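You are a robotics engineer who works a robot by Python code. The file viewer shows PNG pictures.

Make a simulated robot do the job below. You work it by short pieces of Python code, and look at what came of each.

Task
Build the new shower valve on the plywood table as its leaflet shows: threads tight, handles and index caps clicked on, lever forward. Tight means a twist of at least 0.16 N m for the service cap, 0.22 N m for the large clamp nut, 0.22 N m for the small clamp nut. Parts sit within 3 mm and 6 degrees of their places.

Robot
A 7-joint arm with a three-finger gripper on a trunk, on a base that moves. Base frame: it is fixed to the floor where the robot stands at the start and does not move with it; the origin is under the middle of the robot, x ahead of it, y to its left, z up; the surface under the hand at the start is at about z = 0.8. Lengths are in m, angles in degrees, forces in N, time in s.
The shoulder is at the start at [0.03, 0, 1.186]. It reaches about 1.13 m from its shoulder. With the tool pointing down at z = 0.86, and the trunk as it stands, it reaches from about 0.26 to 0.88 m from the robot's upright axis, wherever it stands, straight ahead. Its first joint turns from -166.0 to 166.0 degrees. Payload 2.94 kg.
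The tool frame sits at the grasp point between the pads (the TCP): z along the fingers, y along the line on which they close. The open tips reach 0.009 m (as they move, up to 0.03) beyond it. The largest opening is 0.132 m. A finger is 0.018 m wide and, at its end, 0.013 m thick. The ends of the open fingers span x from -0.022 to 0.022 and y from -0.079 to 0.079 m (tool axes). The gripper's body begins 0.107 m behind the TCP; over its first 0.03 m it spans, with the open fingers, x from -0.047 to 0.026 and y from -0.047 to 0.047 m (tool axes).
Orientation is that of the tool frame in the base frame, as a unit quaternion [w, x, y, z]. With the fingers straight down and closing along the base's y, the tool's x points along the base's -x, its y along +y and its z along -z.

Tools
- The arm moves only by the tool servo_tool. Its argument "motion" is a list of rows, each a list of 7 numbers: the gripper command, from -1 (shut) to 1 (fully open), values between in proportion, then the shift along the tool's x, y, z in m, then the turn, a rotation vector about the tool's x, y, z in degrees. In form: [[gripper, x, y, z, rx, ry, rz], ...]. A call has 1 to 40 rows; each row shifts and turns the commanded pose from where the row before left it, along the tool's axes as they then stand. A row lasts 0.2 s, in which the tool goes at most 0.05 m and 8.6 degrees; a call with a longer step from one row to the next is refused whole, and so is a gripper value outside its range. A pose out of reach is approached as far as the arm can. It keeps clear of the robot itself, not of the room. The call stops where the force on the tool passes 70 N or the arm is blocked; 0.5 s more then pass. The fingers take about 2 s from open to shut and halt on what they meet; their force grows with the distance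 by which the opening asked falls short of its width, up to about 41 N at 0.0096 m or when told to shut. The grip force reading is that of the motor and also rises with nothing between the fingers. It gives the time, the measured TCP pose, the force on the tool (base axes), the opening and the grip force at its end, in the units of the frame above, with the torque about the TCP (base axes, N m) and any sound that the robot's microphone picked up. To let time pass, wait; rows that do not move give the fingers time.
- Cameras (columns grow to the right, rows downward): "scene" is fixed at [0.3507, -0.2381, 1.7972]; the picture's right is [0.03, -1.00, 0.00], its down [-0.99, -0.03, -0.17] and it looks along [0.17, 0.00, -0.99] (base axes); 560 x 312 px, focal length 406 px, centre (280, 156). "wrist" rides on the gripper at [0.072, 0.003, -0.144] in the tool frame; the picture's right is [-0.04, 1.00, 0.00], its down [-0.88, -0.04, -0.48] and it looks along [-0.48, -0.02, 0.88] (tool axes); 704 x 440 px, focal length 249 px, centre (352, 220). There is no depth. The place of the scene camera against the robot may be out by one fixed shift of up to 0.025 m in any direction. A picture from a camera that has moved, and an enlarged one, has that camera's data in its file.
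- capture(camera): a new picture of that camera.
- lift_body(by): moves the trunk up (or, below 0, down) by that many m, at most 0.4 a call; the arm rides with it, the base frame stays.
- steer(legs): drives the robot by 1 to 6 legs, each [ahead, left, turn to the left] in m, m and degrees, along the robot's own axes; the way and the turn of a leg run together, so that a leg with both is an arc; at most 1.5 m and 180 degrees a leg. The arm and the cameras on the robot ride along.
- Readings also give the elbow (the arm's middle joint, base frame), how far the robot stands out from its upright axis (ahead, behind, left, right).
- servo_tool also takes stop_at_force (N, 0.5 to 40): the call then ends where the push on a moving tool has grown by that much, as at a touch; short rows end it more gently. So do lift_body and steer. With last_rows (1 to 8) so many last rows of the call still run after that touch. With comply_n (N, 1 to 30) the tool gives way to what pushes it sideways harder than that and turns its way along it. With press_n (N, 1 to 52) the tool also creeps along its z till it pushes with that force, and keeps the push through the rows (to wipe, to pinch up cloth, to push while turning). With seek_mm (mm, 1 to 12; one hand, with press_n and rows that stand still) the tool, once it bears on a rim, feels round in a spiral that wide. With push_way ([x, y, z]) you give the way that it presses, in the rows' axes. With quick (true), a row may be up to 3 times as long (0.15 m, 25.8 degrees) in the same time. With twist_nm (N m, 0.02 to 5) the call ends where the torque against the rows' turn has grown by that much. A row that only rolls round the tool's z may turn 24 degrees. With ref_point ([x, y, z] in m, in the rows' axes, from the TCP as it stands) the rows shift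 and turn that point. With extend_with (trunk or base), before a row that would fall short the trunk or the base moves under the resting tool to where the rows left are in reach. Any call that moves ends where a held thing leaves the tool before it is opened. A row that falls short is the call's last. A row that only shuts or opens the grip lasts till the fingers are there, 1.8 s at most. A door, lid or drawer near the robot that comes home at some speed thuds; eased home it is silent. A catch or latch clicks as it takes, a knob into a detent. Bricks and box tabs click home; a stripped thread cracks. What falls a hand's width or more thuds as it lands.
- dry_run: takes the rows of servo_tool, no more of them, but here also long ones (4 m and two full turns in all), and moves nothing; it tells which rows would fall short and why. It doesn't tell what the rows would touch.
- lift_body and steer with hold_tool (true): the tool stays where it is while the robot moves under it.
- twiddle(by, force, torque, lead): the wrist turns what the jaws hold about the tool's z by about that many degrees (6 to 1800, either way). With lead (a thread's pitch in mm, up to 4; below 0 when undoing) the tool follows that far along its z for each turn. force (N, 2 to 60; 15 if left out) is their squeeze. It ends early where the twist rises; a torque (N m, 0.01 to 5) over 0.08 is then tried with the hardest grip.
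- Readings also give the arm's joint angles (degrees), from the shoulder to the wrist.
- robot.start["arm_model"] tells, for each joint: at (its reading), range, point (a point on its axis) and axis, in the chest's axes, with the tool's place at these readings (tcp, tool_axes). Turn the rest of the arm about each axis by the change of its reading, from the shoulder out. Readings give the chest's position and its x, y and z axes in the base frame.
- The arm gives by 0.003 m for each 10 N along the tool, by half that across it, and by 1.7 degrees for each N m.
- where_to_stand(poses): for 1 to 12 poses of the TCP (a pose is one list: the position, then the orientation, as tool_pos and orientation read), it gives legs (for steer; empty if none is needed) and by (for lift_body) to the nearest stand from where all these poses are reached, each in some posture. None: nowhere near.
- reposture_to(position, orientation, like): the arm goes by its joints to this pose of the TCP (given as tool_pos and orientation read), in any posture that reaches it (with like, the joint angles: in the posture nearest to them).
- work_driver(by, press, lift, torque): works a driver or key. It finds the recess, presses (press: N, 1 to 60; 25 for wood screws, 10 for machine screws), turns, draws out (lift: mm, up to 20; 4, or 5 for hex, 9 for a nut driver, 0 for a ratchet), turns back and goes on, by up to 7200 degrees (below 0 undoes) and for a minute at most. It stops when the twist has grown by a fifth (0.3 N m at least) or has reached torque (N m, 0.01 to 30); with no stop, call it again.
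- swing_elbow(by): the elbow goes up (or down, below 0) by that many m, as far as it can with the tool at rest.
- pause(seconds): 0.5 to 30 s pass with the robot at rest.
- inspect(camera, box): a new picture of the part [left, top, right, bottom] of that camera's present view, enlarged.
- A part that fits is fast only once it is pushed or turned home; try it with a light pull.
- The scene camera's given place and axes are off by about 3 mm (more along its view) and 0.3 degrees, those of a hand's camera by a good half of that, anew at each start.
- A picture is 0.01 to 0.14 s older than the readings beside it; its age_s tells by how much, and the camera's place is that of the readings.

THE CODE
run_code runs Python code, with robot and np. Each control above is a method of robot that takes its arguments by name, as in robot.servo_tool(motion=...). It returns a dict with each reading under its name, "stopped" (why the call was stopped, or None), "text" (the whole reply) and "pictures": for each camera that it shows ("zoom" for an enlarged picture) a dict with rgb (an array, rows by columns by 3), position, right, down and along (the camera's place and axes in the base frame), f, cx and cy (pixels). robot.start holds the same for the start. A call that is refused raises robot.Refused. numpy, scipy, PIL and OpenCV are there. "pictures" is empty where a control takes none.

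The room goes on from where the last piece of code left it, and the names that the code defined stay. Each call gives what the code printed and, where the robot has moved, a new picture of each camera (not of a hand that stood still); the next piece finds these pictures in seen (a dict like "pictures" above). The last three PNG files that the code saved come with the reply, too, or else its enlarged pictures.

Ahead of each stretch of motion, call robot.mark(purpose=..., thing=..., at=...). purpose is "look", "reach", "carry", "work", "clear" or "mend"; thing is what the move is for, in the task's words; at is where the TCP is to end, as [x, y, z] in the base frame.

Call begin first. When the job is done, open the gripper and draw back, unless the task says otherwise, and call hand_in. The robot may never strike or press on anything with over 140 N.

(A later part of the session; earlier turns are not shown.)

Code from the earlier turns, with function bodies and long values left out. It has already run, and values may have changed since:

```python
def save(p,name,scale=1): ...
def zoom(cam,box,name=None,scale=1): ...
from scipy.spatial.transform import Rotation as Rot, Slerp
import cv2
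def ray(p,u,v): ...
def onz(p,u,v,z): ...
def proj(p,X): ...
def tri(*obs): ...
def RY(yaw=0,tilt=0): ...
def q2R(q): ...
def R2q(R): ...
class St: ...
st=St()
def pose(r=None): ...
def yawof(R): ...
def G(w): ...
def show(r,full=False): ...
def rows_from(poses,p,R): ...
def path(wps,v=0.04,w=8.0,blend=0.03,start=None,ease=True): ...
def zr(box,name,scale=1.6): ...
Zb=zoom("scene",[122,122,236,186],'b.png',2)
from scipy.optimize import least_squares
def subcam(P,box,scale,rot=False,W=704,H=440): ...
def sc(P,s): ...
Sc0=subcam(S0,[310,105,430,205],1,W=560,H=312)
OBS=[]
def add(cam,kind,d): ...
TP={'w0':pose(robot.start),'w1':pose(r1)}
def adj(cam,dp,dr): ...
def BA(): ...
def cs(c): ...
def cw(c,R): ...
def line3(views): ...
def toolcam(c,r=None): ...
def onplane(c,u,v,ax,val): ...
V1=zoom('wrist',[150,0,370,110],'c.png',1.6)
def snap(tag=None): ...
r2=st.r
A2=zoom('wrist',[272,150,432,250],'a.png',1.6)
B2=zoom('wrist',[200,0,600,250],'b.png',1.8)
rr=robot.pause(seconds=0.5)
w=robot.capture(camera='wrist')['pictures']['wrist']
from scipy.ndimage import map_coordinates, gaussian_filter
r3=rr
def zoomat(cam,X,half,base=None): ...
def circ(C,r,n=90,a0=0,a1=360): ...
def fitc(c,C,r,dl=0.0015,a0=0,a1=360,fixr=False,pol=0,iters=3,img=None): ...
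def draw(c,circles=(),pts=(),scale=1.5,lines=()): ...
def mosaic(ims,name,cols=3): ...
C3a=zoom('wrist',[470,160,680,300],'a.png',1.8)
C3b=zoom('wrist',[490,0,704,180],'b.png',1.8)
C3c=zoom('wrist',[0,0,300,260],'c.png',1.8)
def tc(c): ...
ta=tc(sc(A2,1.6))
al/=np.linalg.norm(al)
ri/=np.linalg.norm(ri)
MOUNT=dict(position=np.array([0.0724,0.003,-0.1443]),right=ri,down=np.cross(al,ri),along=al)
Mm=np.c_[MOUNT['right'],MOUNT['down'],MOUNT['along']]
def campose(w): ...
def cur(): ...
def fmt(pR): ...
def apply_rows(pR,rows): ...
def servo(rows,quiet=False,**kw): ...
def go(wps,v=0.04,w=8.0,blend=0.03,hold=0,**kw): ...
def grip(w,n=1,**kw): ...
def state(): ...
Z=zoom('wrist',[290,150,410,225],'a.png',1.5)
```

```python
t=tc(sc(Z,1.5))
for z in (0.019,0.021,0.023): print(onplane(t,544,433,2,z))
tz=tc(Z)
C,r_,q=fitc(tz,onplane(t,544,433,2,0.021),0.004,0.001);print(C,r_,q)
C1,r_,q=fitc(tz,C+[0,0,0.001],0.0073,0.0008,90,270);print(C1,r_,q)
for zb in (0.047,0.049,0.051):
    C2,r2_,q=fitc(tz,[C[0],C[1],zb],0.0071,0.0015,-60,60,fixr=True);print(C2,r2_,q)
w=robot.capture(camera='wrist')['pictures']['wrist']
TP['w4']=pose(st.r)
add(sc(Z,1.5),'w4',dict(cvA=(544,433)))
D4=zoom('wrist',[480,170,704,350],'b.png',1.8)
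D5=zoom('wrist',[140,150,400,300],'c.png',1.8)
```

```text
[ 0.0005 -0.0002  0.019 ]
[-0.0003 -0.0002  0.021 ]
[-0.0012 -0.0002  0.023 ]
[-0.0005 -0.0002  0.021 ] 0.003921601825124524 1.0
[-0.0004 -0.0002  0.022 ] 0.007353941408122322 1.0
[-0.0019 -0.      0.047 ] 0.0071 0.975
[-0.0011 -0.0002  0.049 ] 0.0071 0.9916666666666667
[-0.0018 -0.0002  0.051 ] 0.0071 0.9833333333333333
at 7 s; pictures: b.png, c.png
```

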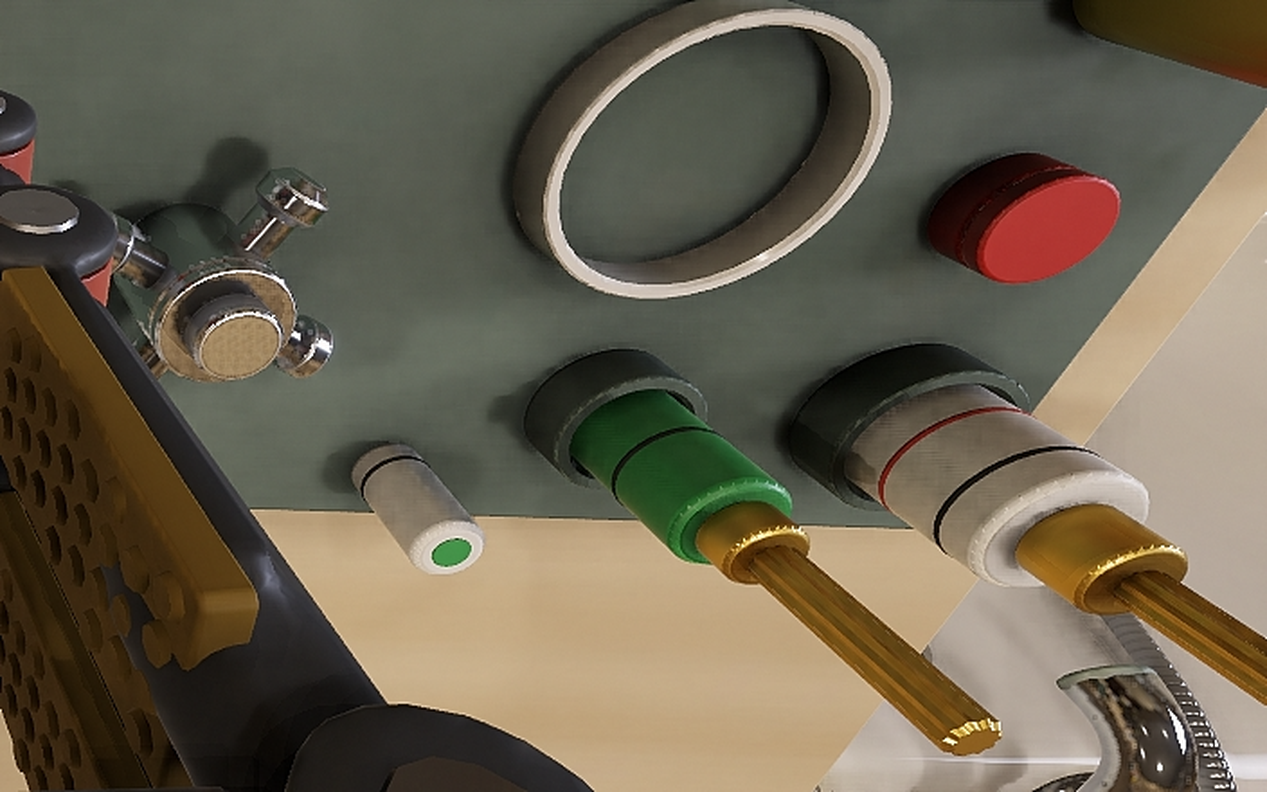

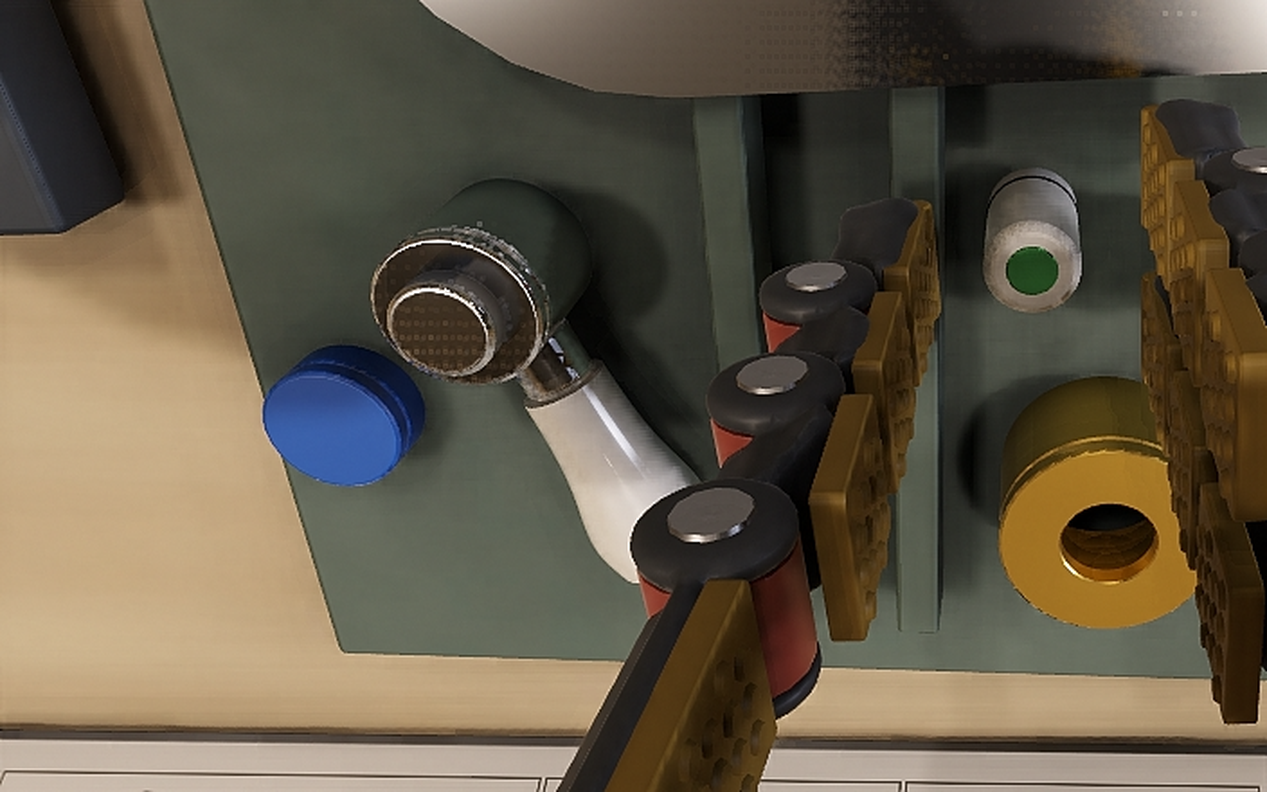

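```python
add(sc(D4,1.8),'w4',dict(cross=(240,345),cvB=(451.5,552),gtip=(972,739),red=(1049,230)))
add(sc(D5,1.8),'w4',dict(blue=(333,430),lever=(440,331),nutS=(1109,543),matFR=(341,651),boardFL=(61,233),railL=(918,631)))
servo([[G(0.022),0,0,0.0015,0,0,0]],quiet=True)
grip(0.008)
state()
Z=zoom('wrist',[290,150,410,225],'a.png',1.5)
```

```text
t=8.4 p=[ 0.6142 -0.1823  0.8627] yaw=-0.1 z=[-0.002 -0.002 -1.   ] F=[-0.1, -0.2, 0.0] T=[0.03, -0.01, 0.0] gap=0.0147 gf=21.8 j=[17.4, 31.6, 29.5, 83.6, 0.0, 35.2, -17.3] stop=None {'mean force': [-0.05, 0.13, -0.17], "joints allow a turn about the tool's z of": [190.0, -150.0]}
cmd [ 0.6139 -0.1832  0.8615] yaw=0.00 z=[-0. -0.] | cam [ 0.6135 -0.1831  0.8624] yaw=-0.16 z=[-0.0058 -0.0007]
at 8 s; pictures: scene, wrist, a.png
```

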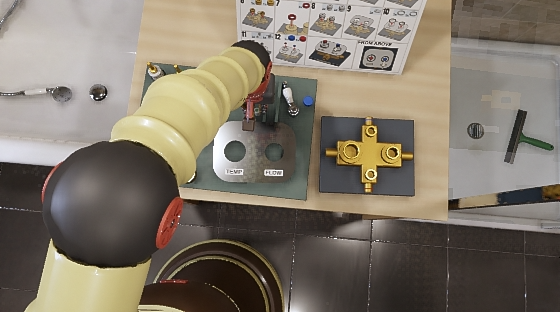

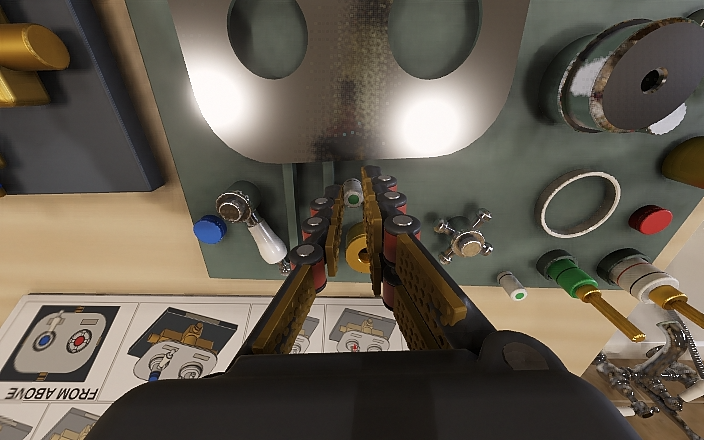

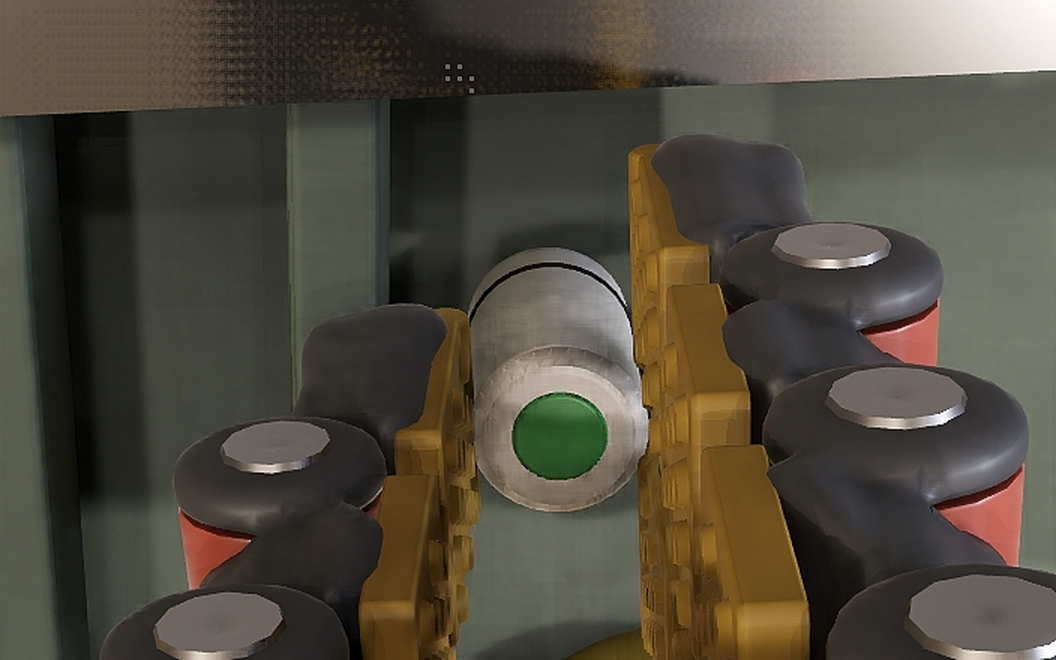

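```python
robot.mark(purpose="carry",thing="first check valve",at=[0.5597,-0.452,0.91])
go([([0.6139,-0.1832,0.935],None,None),([0.575,-0.39,0.965],None,None),([0.5597,-0.4525,0.95],RY(0),None)],hold=2)
state()
Z=zoom('wrist',[290,140,410,215],'a.png',1.5)
E1=zoom('wrist',[200,0,500,190],'b.png',1.8)
```

```text
t=11.9 p=[ 0.5608 -0.4511  0.9519] yaw=-0.1 z=[-0.002  0.    -1.   ] F=[-0.3, -0.4, -0.3] T=[-0.02, -0.01, 0.02] gap=0.0147 gf=21.9 j=[40.5, 36.1, 21.4, 71.5, -0.1, 50.8, -40.3] stop=None {'mean force': [-0.07, -0.45, -0.3], "joints allow a turn about the tool's z of": [210.0, -130.0]}
cmd [ 0.5597 -0.4525  0.95  ] yaw=-0.00 z=[0. 0.] | cam [ 0.5593 -0.4514  0.9512] yaw=-0.09 z=[-0.0033 -0.0004]
at 12 s; pictures: scene, wrist, a.png, b.png
```

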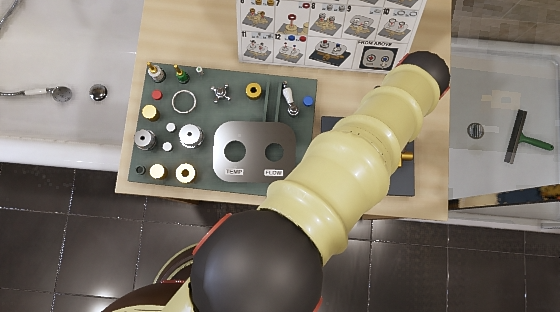

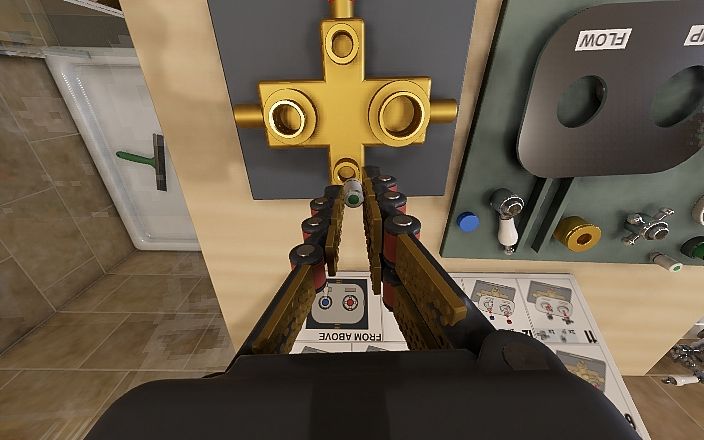

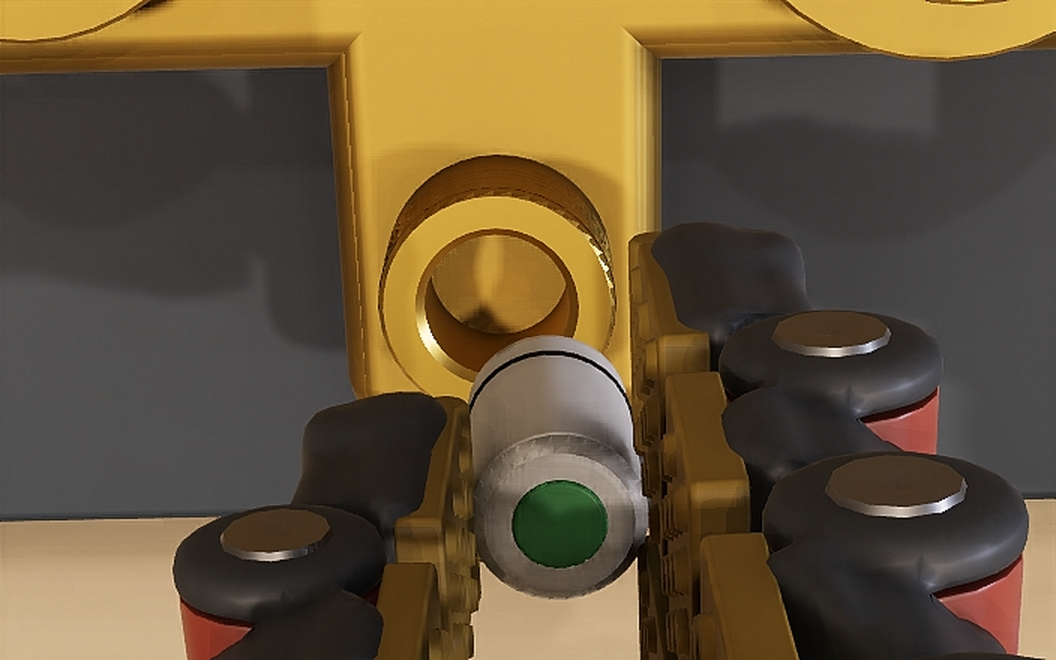

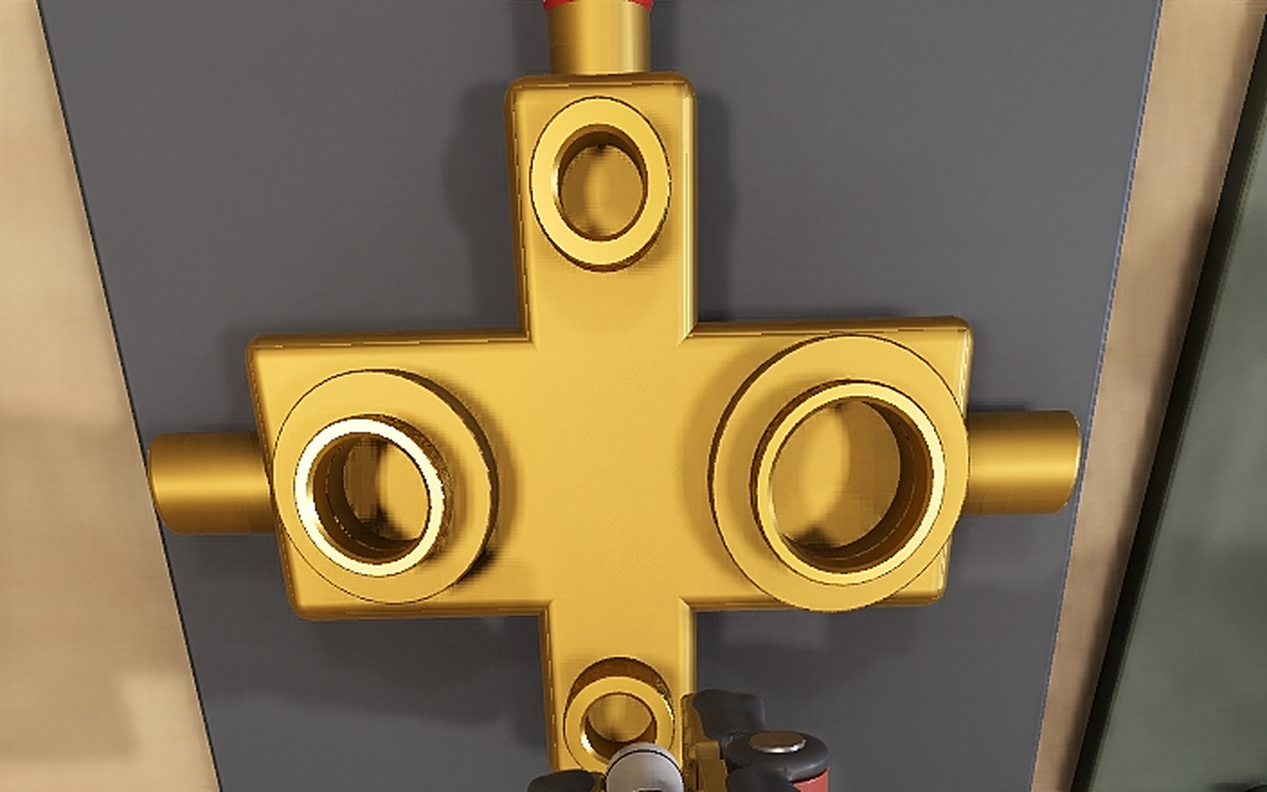

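```python
w5=robot.capture(camera='wrist')['pictures']['wrist']; TP['w5']=campose(w5)
e=sc(E1,1.8)
init=dict(pN=((600,182),0.012),pF=((619,734),0.012),pS=((369,497),0.0145),pL=((851,483),0.019))
ims=[];E5={}
for n,(uv,rad) in init.items():
    C0=onz(e,*uv,0.875)
    z=zoomat('wrist',C0,0.022,w5); E5[n]=z
    a=(90,270) if n=='pF' else (0,360)
    C,r_,q=fitc(z,C0,rad,0.0012,*a); print(n,C,r_,q)
    C2,r2_,q2=fitc(z,C,dict(pN=0.0085,pF=0.0085,pS=0.012,pL=0.0165)[n],0.0008,*((40,320) if n=='pF' else (0,360))); print('   ',C2,r2_,q2)
    ims.append(draw(z,[(C,r_),(C2,r2_)],[C],scale=1))
mosaic(ims,'a.png',2)
E2=zoom('wrist',[470,0,704,200],'b.png',1.8)
E3=zoom('wrist',[430,160,704,300],'c.png',1.8)
```

```text
pN [ 0.4604 -0.4544  0.875 ] 0.01191522568412738 0.9666666666666667
    [ 0.4604 -0.4544  0.875 ] 0.008544257607691615 1.0
pF [ 0.5596 -0.4564  0.875 ] 0.012083808796463034 0.9583333333333334
    [ 0.5594 -0.4566  0.875 ] 0.008534794441797007 0.9583333333333334
pS [ 0.5099 -0.5036  0.875 ] 0.014436790176244578 0.9583333333333334
    [ 0.5099 -0.5036  0.875 ] 0.012388200657411504 0.9916666666666667
pL [ 0.512 -0.408  0.875] 0.01838871431565362 1.0
    [ 0.512 -0.408  0.875] 0.016359424240575387 1.0
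at 12 s; pictures: a.png, b.png, c.png
```

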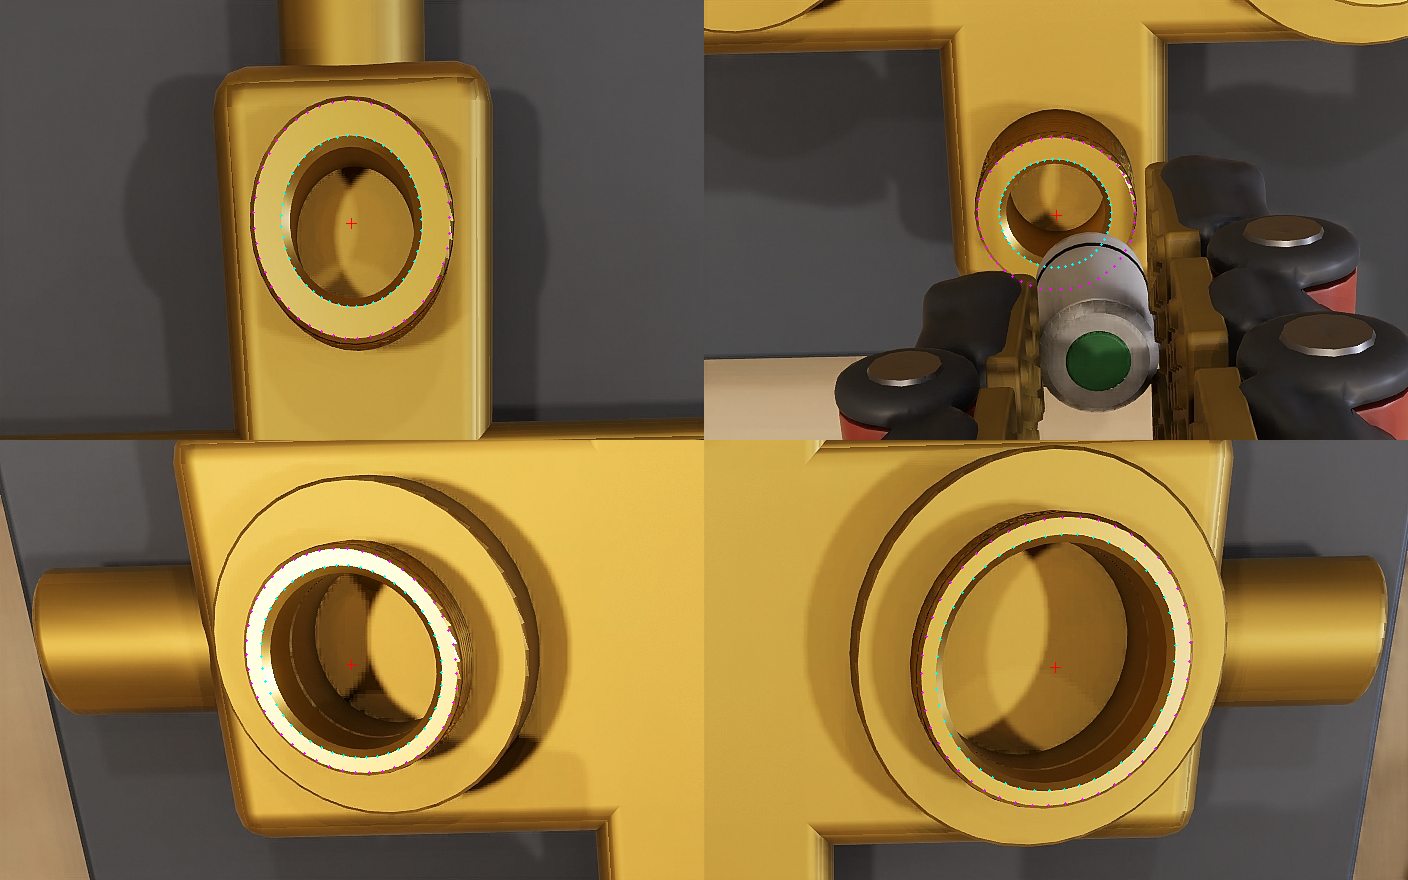

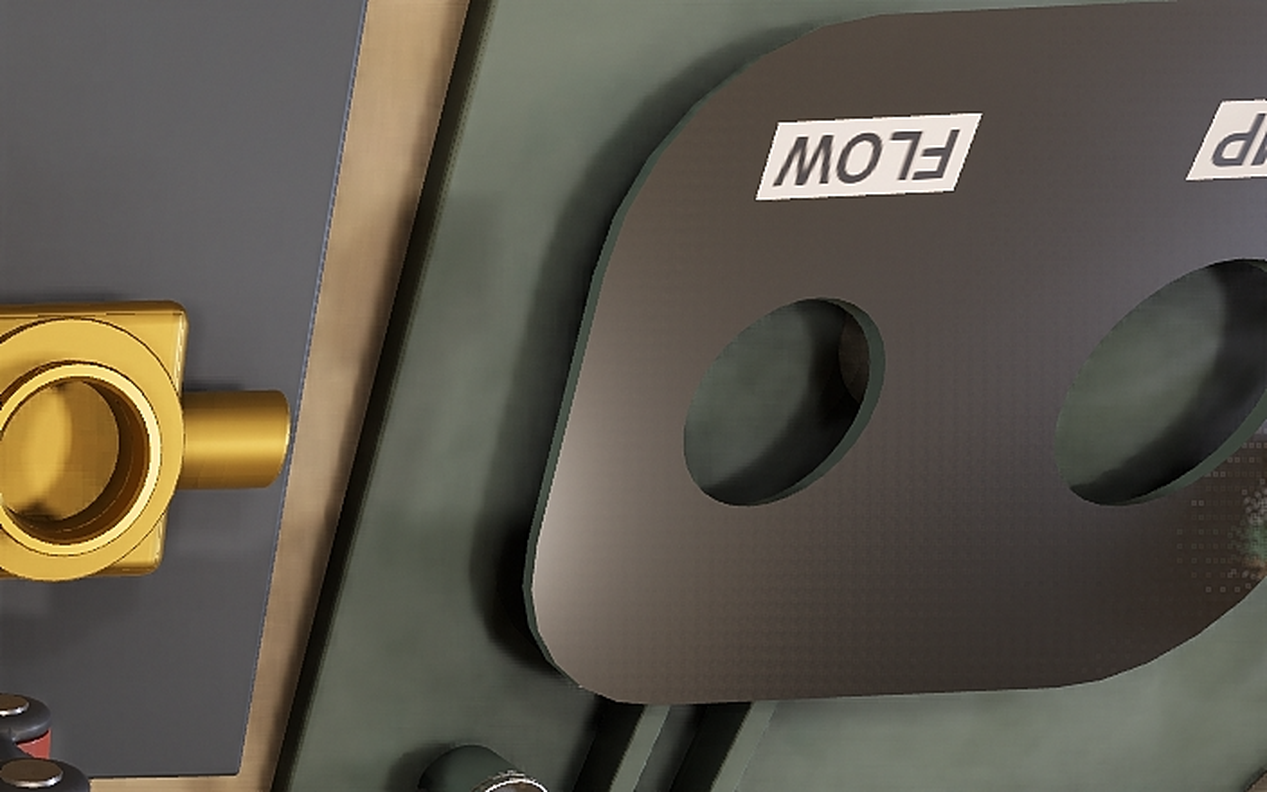

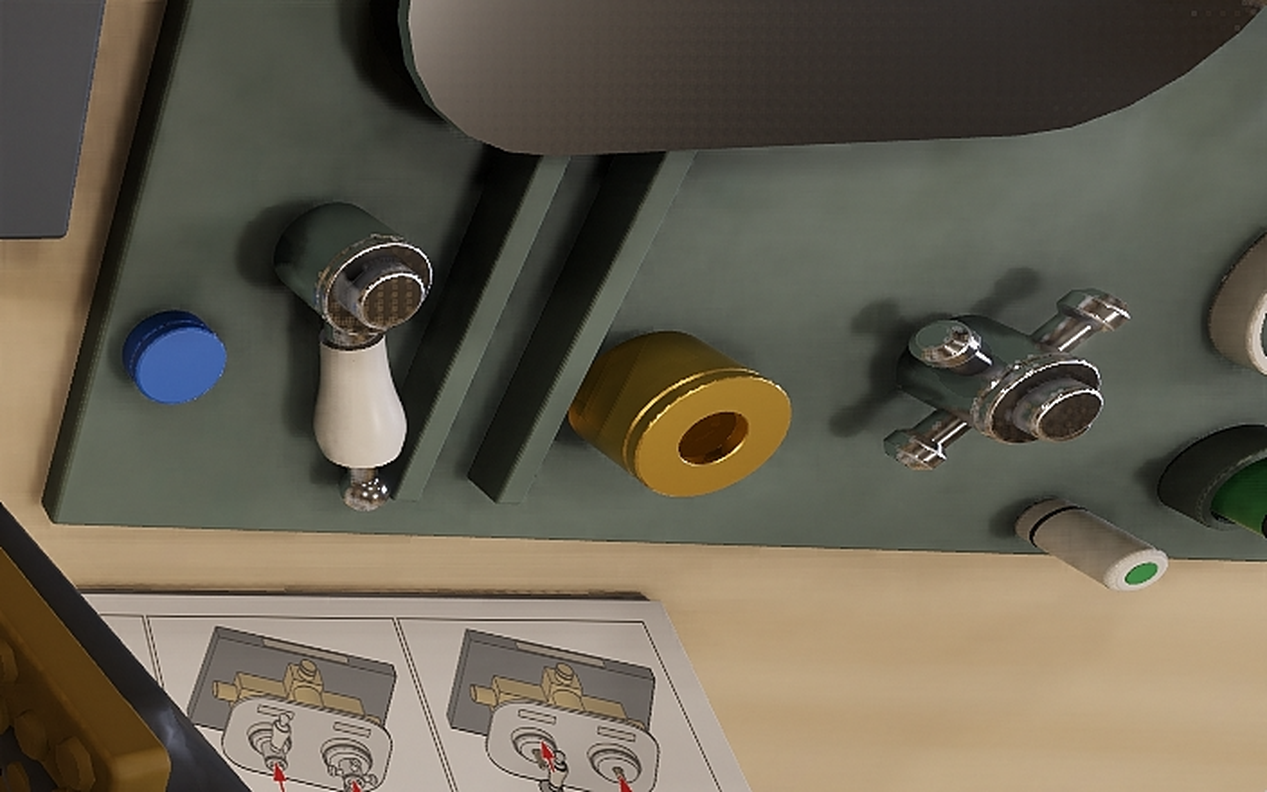

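```python
fits=dict(pN=[0.4604,-0.4544,0.875],pF=[0.5595,-0.4565,0.875],pS=[0.5099,-0.5036,0.875],pL=[0.512,-0.408,0.875])
for n in fits:
    C,r_,q=fitc(E5[n],fits[n],dict(pN=0.0085,pF=0.0085,pS=0.0124,pL=0.01636)[n],0.0005,*((40,320) if n=='pF' else (0,360)))
    add(E5[n],'w5',{n:proj(E5[n],C)})
add(sc(E3,1.8),'w5',dict(blue=(180,365),lever=(391,298),nutS=(713,438),cross=(1068,413),cvB=(1141,573),matFR=(55,523),railL=(511,502),boardFL=(66,238)))
# better fits of the rims in the earlier wrist view
OBS[:]=[o for o in OBS if not(o[2]=='w1' and o[0] in('pF','pS','pL'))]
for n,uv,rad in [('pF',(599,372),0.0085),('pS',(272,100),0.0124),('pL',(762,85),0.0164)]:
    C,r_,q=fitc(V1,onz(sc(V1,1.6),*uv,0.875),rad,0.001); print(n,C,r_,q); add(V1,'w1',{n:proj(V1,C)})
def BA(sp=0.0005,sr=0.002,verbose=True):
    names=sorted({o[0] for o in OBS}); names=[n for n in names if sum(o[0]==n for o in OBS)>1]
    X0=np.array([tri(*[(o[1],*o[3]) for o in OBS if o[0]==n])[0] for n in names])
    kinds=list(TP)
    def cams(x,cam,kind):
        if kind=='s': return adj(cam,x[0:3],x[3:6])
        R=TP[kind][1]; i=12+6*kinds.index(kind)
        return adj(cam,R.apply(x[6:9])+x[i:i+3],R.apply(x[9:12])+x[i+3:i+6])
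    n0=12+6*len(kinds)
    OB=[o for o in OBS if o[0] in names]; idx=[names.index(o[0]) for o in OB]
    def res(x):
        X=x[n0:].reshape(-1,3); out=[]; cache={}
        for (n,cam,kind,uv),i in zip(OB,idx):
            k=id(cam)
            if k not in cache: cache[k]=cams(x,cam,kind)
            out+=list((proj(cache[k],X[i])-uv)/1.2)
        out+=list(x[0:3]/0.015)+list(x[3:6]/0.005)+list(x[6:9]/0.0017)+list(x[9:12]/0.003)
        for j in range(len(kinds)): out+=list(x[12+6*j:15+6*j]/sp)+list(x[15+6*j:18+6*j]/sr)
        return np.array(out)
    s=least_squares(res,np.r_[np.zeros(n0),X0.ravel()],x_scale=0.001,loss='soft_l1',f_scale=1.5)
    cov=np.linalg.inv(s.jac.T@s.jac); sd=np.sqrt(np.diag(cov))
    print('cost',s.cost,'n',len(s.fun)); print('scene',s.x[:6],sd[:6]); print('wrist',s.x[6:12],sd[6:12]); print(kinds);print(s.x[12:n0].reshape(-1,6))
    X=s.x[n0:].reshape(-1,3)
    if verbose:
      for i,n in enumerate(names): print(n,X[i],np.array([np.linalg.norm(proj(cams(s.x,o[1],o[2]),X[i])-o[3]) for o in OBS if o[0]==n]).round(1))
    st.ba=lambda cam,kind:cams(s.x,cam,kind)
    return s.x[:12],dict(zip(names,X))
CAL,PT=BA()
```

```text
pF [ 0.559  -0.4539  0.875 ] 0.0086177946135278 1.0
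pS [ 0.5093 -0.5035  0.875 ] 0.012369330020245832 1.0
pL [ 0.5112 -0.4073  0.875 ] 0.01580412912339775 0.5833333333333334
cost 48.34249319202046 n 278
scene [-0.0087 -0.0071  0.0057  0.0008 -0.     -0.0041] [0.0033 0.0038 0.0024 0.0034 0.0036 0.0022]
wrist [-0.0004  0.0001  0.0004 -0.0013 -0.0055  0.0018] [0.0014 0.0017 0.0014 0.002  0.0031 0.0021]
['w0', 'w1', 'w2', 'w3', 'w4', 'w5']
[[ 0.0001 -0.0001  0.0002  0.     -0.0005  0.0002]
 [ 0.     -0.0002  0.0001  0.0016 -0.0004  0.0004]
 [ 0.0014 -0.0001 -0.0002 -0.0017 -0.0012 -0.0008]
 [-0.0002  0.0002 -0.0001 -0.001   0.0002  0.0003]
 [-0.0013 -0.0001 -0.0001  0.0006  0.0008  0.0004]
 [ 0.0001  0.0003  0.0002  0.0009 -0.0004 -0.0008]]
blue [ 0.6475 -0.3084  0.8255] [0.8 1.6 1.1 2.  1.2 1.7 0.9]
boardFL [ 0.6096 -0.3432  0.8227] [0.6 1.5 2.1 0.9 0.4]
boardFR [ 0.6046 -0.5712  0.8206] [0. 0.]
capF [0.6042 0.078  0.8489] [1.7 1.3 0.2]
capN [0.46   0.05   0.8465] [0.6 0.4]
cross [ 0.6599 -0.0909  0.8472] [1.7 0.8 0.3 1.5 0.8 0.5]
cvA [ 0.6153 -0.1828  0.8427] [2.  0.7 0.2 0.5 0.3 0.9]
cvB [ 0.7181 -0.0349  0.8427] [0.5 0.7 0.8 0.4 0.5 0.9]
filF [0.5712 0.0283 0.8311] [0.2 0.2]
filN [0.5227 0.0345 0.8299] [1.6 1.2 0.2]
gtip [0.7024 0.0078 0.8989] [0.4 0.9 0.9 1.2 0.6]
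holder [0.4653 0.0996 0.8225] [0.4 0.3]
holeL [ 0.514  -0.1315  0.8326] [0.2 0.1]
holeS [ 0.5135 -0.2265  0.833 ] [0.1 1.1 0.5 0.2]
lever [ 0.619  -0.2719  0.8469] [5.7 2.5 1.1 1.  0.3 0.6 1.9]
matFR [ 0.707  -0.3316  0.8154] [1.4 0.4 1.5 1.4 0.8 0.5]
matNL [0.4385 0.1308 0.8124] [1.5 0.9]
matNR [ 0.4018 -0.3066  0.8064] [0.2 0.8]
nutL [ 0.4577 -0.0162  0.8405] [0.8 0.5]
nutS [ 0.6672 -0.1721  0.8412] [0.7 0.5 0.7 0.4 1.3 0.3 0.4]
pF [ 0.565  -0.4563  0.8636] [1.7 0.3 0.3]
pL [ 0.5142 -0.4067  0.872 ] [0.6 0.4 0.7]
pN [ 0.4609 -0.4538  0.8635] [0.8 0.1]
pS [ 0.5118 -0.5032  0.8733] [0.6 0.3 0.3]
railL [ 0.695  -0.2084  0.8296] [0.5 0.3 0.3 0.7 0.5 0.5 0.5]
railR [ 0.6925 -0.2378  0.8292] [0.9 1.  0.3]
red [0.6555 0.0708 0.8258] [2.4 0.4 2.5 1. ]
slvL [ 0.5477 -0.0261  0.8631] [0.5 0.6 2.2 0.8]
slvS [0.536  0.0842 0.8638] [0.2 0.2]
wtip [0.7077 0.0721 0.8987] [0.9 0.7 0.8]
at 12 s; pictures: none, as the robot has not moved
```

```python
def tcc(c):  # camera in tool frame, with the calibrated mount
    return adj(tc(c),CAL[6:9],CAL[9:12])
def wc(c): return cw(c,campose(c)[1])
tz=tcc(Z)
pc,Rc=campose(Z)
zt=0.8624-0.8427; print('top z in tool',zt)
C,r_,q=fitc(tz,onplane(sc(tz,1.5),560,524,2,zt),0.004,0.001);print('dot',C,r_,q)
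C1,r1_,q=fitc(tz,C+[0,0,0.0015],0.0073,0.0008,120,240,fixr=True);print('top rim',C1,r1_,q)
cs_=[(C,r_),(C1,r1_)]
for zb in (zt+0.0225,zt+0.027):
    C2,r2_,q=fitc(tz,[C[0]-0.0005,C[1]-0.0007,zb],0.0073,0.0008,-65,65,fixr=True);print(C2,r2_,q); cs_.append((C2,r2_))
zw=wc(Z); Ch,rh,q=fitc(zw,PT['pF'],0.009,0.001,40,320); print('hole',Ch,rh,q,'in tool',Rc.inv().apply(Ch-pc))
save(draw(tz,cs_,scale=2),'a.png')
```

```text
top z in tool 0.01970000000000005
dot [-0.0015  0.0013  0.0197] 0.003934842439575681 1.0
top rim [-0.0017  0.0011  0.0212] 0.0073 1.0
[-0.0019  0.0006  0.0422] 0.0073 0.9916666666666667
[-0.0021  0.0004  0.0467] 0.0073 0.95
hole [ 0.5648 -0.4567  0.8636] 0.008986336565471572 0.95 in tool [-0.0058 -0.0053  0.0876]
at 12 s; pictures: a.png
```

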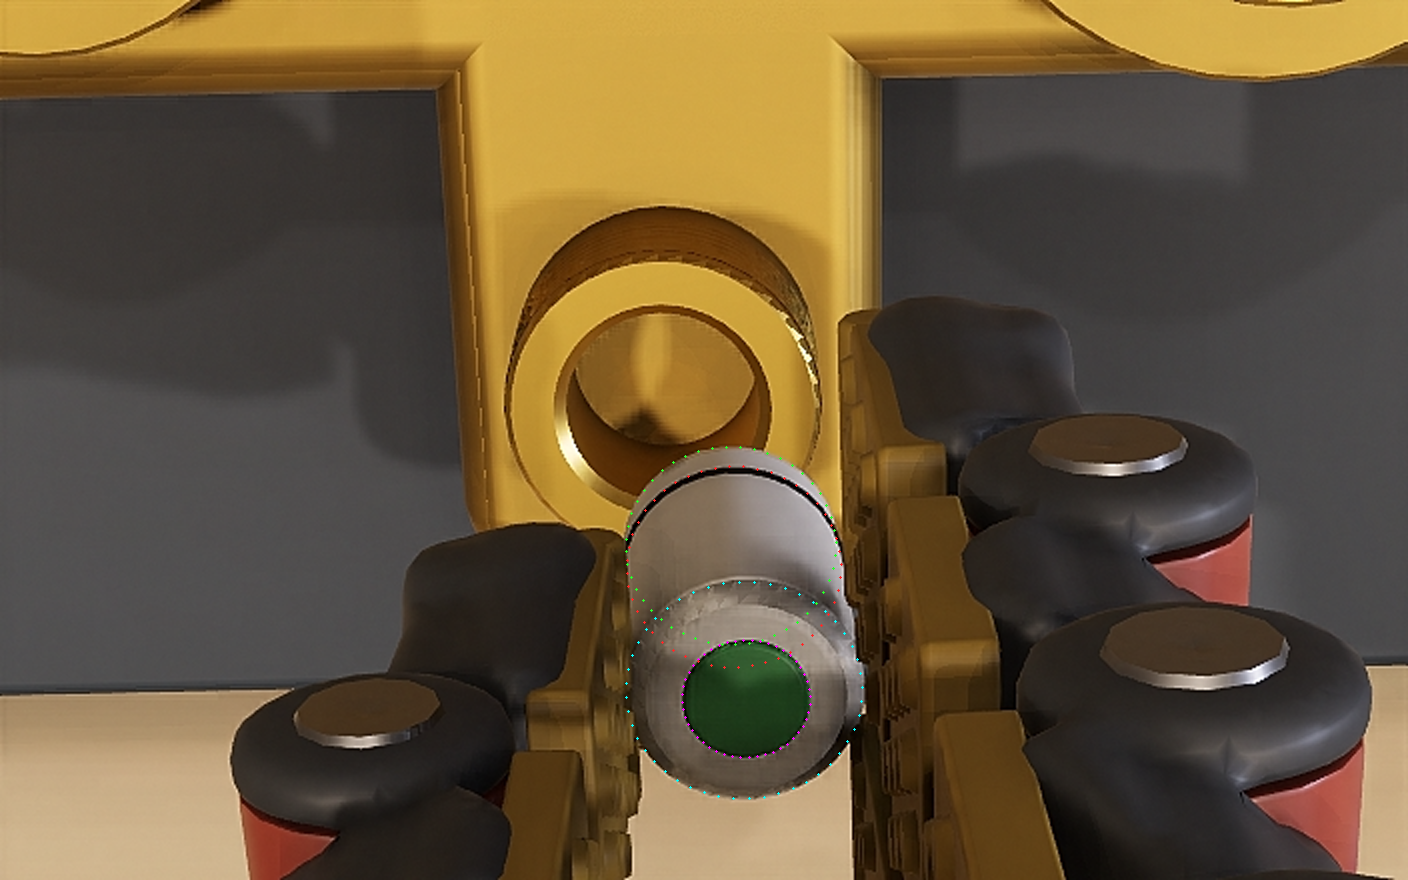

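```python
def go(wps,v=0.04,w=8.0,blend=0.03,hold=0,start=None,**kw):
    st.cmd=start if start is not None else cur()
    rows=path(wps,v,w,blend,start=st.cmd); rows+=[[rows[-1][0],0,0,0,0,0,0]]*hold
    while len(rows)>40:
        servo(rows[:40],**kw); rows=rows[40:]
    return servo(rows,**kw)
def place(off,target,yaw=0,axis=(0,0,1)):
    a=np.array(axis,float);a/=np.linalg.norm(a)
    c=np.cross(a,[0,0,1]); Q=Rot.from_rotvec(c)   # takes the part's axis onto tool z
    R=RY(yaw)*Q
    return np.array(target)-R.apply(off),R
off=np.array([-0.002,0.0004,0.0475]); ax=(-0.008,-0.026,1)
pF=np.array([0.5648,-0.4567,0.8636])
p,R=place(off,pF+[0,0,0.003],0,ax)
go([(p+[0,0,0.012],R,None),(p,R,None)],v=0.015,hold=2)
state()
def holecheck(name,Cw,rad,off,a=(100,260),dl=0.001,half=0.028,extra=()):
    pc,Rc=cur(); z=zoomat('wrist',Cw,half); zw=wc(z)
    Ch,rh,q=fitc(zw,Cw,rad,dl,*a,fixr=True); foot=pc+Rc.apply(off)
    print('target',Ch,'q',round(q,2),'foot',foot,'delta',Ch-foot)
    save(draw(zw,[(Ch,rh),*extra],scale=1.6),name); return Ch,foot
Ch,foot=holecheck('a.png',pF,0.0127,off,a=(95,265))
```

```text
t=13.2 p=[ 0.5636 -0.4591  0.9159] yaw=0.5 z=[-0.0061  0.018  -0.9998] F=[0.2, -0.3, 0.7] T=[-0.03, 0.0, 0.01] gap=0.0147 gf=22.1 j=[41.0, 40.2, 21.6, 68.9, 0.9, 50.0, -42.0] stop=None {'mean force': [0.09, 0.05, 0.08], "joints allow a turn about the tool's z of": [210.0, -130.0]}
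cmd [ 0.5632 -0.4583  0.9141] yaw=-0.01 z=[-0.008  0.026] | cam [ 0.5638 -0.4582  0.9147] yaw=0.41 z=[-0.0075  0.0195]
target [ 0.5657 -0.4567  0.8636] q 0.88 foot [ 0.5655 -0.4568  0.8672] delta [ 0.0002  0.0001 -0.0036]
at 13 s; pictures: scene, wrist, a.png
```

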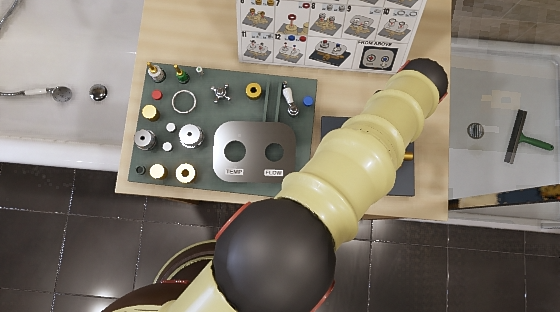

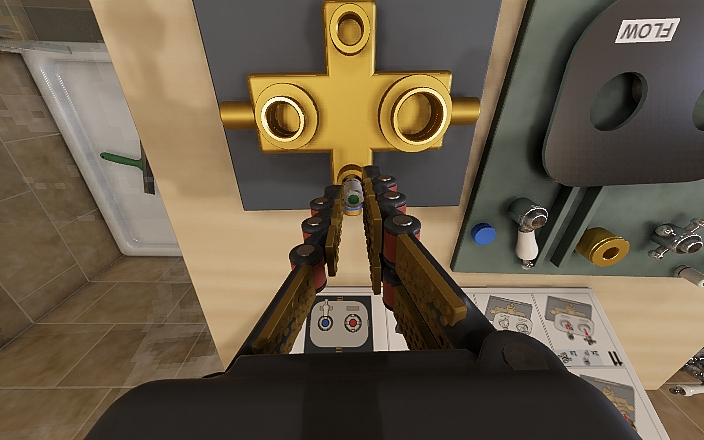

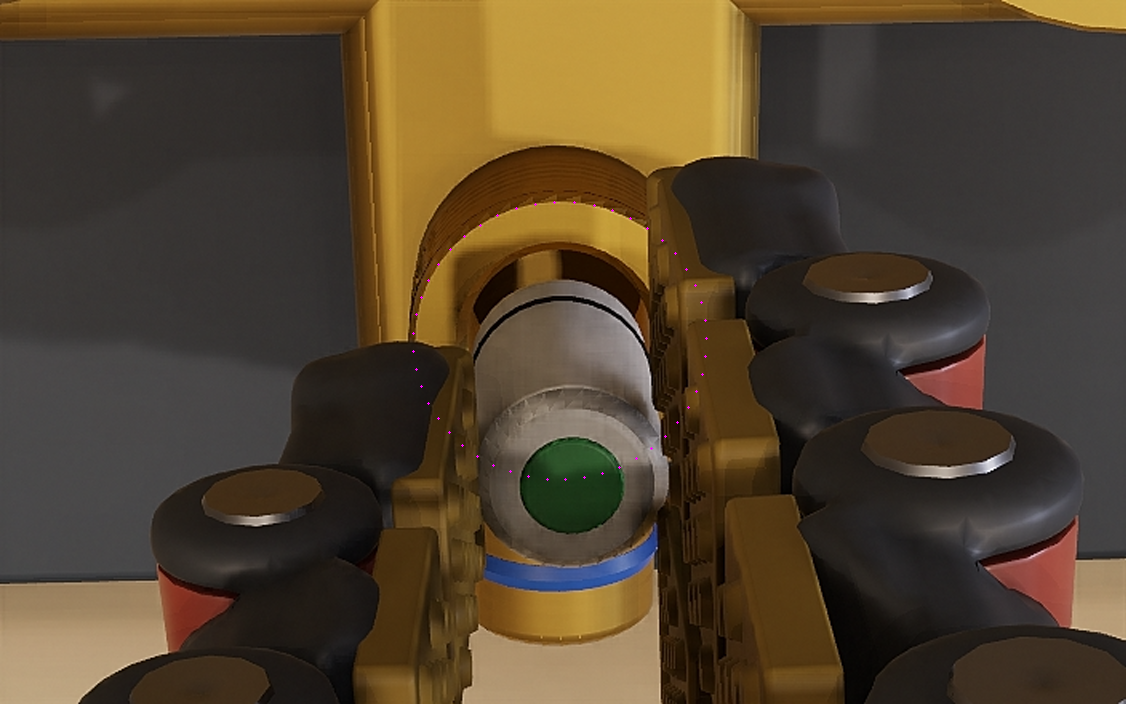

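```python
def down(d,step=0.003,f=5,dxy=(0,0),**kw):
    p,R=cur(); st.cmd=(p,R); n=int(np.ceil(d/step)); v=np.array([0,0,-d/n]); rows=[]
    for i in range(n):
        vv=v+(np.array([dxy[0],dxy[1],0]) if i==0 else 0)
        rows.append([st.g,*map(float,R.inv().apply(vv)),0,0,0])
    return servo(rows,stop_at_force=f,**kw)
r=down(0.021,0.003,5)
pc,Rc=cur(); print('foot',pc+Rc.apply(off)); state()
Z=zoom('wrist',[290,140,410,215],'a.png',1.5)
```

```text
t=14.8 p=[ 0.5648 -0.459   0.8978] yaw=0.5 z=[-0.0041  0.018  -0.9998] F=[-0.2, 0.7, 3.4] T=[0.08, -0.1, -0.01] gap=0.0147 gf=21.7 j=[41.0, 41.6, 22.1, 68.4, 1.0, 48.6, -42.1] stop=None {"joints allow a turn about the tool's z of": [210.0, -130.0]}
foot [ 0.5655 -0.4573  0.8497]
cmd [ 0.5638 -0.4582  0.8937] yaw=0.41 z=[-0.0075  0.0195] | cam [ 0.5639 -0.4586  0.8972] yaw=0.42 z=[-0.008  0.018]
at 15 s; pictures: scene, wrist, a.png
```

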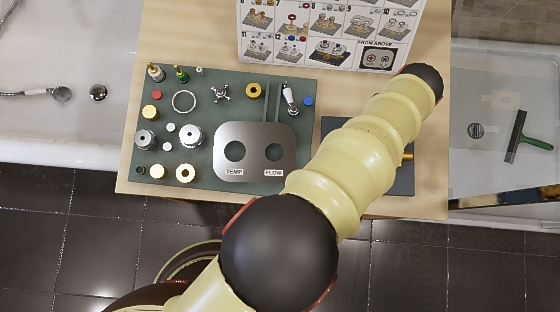

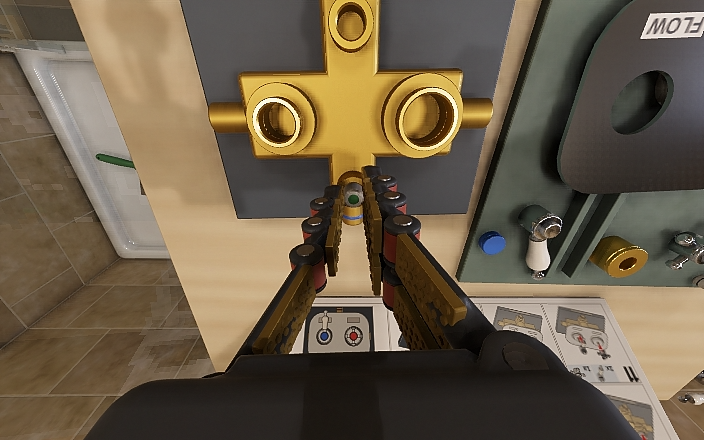

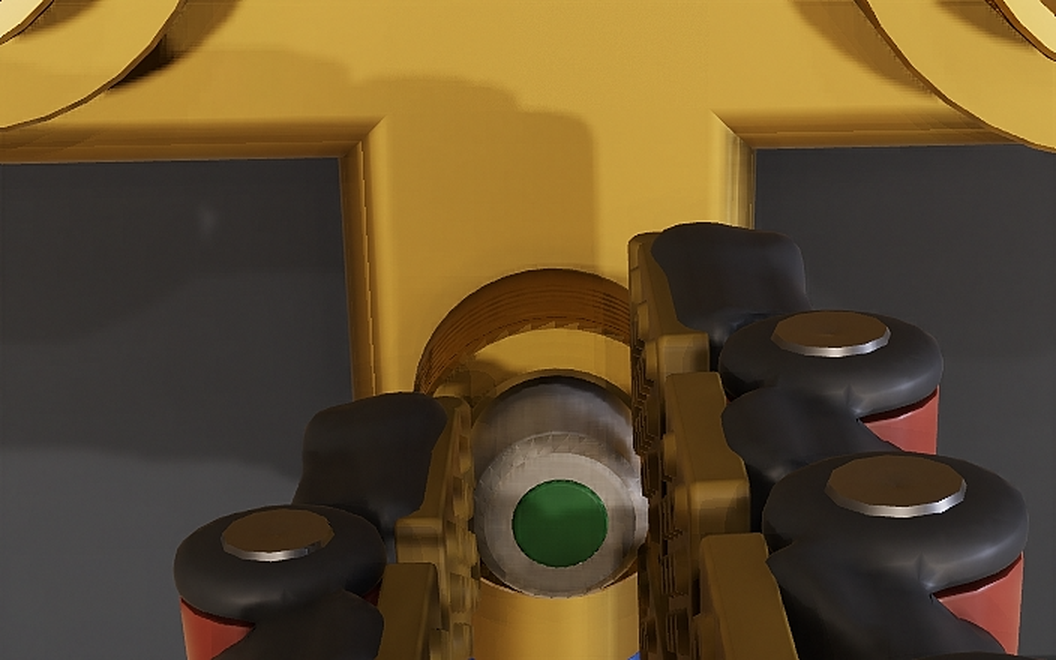

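```python
w6=robot.capture(camera='wrist')['pictures']['wrist']; TP['w6']=campose(w6)
ims=[]
for n,rad in dict(pN=0.009,pS=0.0125,pL=0.0166).items():
    z=zoomat('wrist',PT[n],0.03,w6); zw=wc(z)
    C,r_,q=fitc(zw,PT[n],rad,0.001); print(n,C,r_,q); add(z,'w6',{n:proj(zw,C)})
    ims.append(draw(zw,[(C,r_)]+[(C-[0,0,d],r_-0.001) for d in ((0.014,) if n=='pN' else (0.024,))],scale=1))
zz=wc(E5['pF']);C=fitc(zz,pF,0.009,0.001,40,320)[0]; ims.append(draw(zz,[(C,0.009),(C-[0,0,0.014],0.008)],scale=1))
mosaic(ims,'a.png',2)
E6=zoom('wrist',[590,55,704,145]); im=E6['rgb'].astype(float); save(np.clip(255*(im/110)**0.7,0,255),'b.png',1.6)
```

```text
pN [ 0.4614 -0.4545  0.8635] 0.009003516317263836 1.0
pS [ 0.5125 -0.504   0.8733] 0.012532403853058193 1.0
pL [ 0.5149 -0.407   0.872 ] 0.01665429712427928 1.0
at 15 s; pictures: a.png, b.png
```

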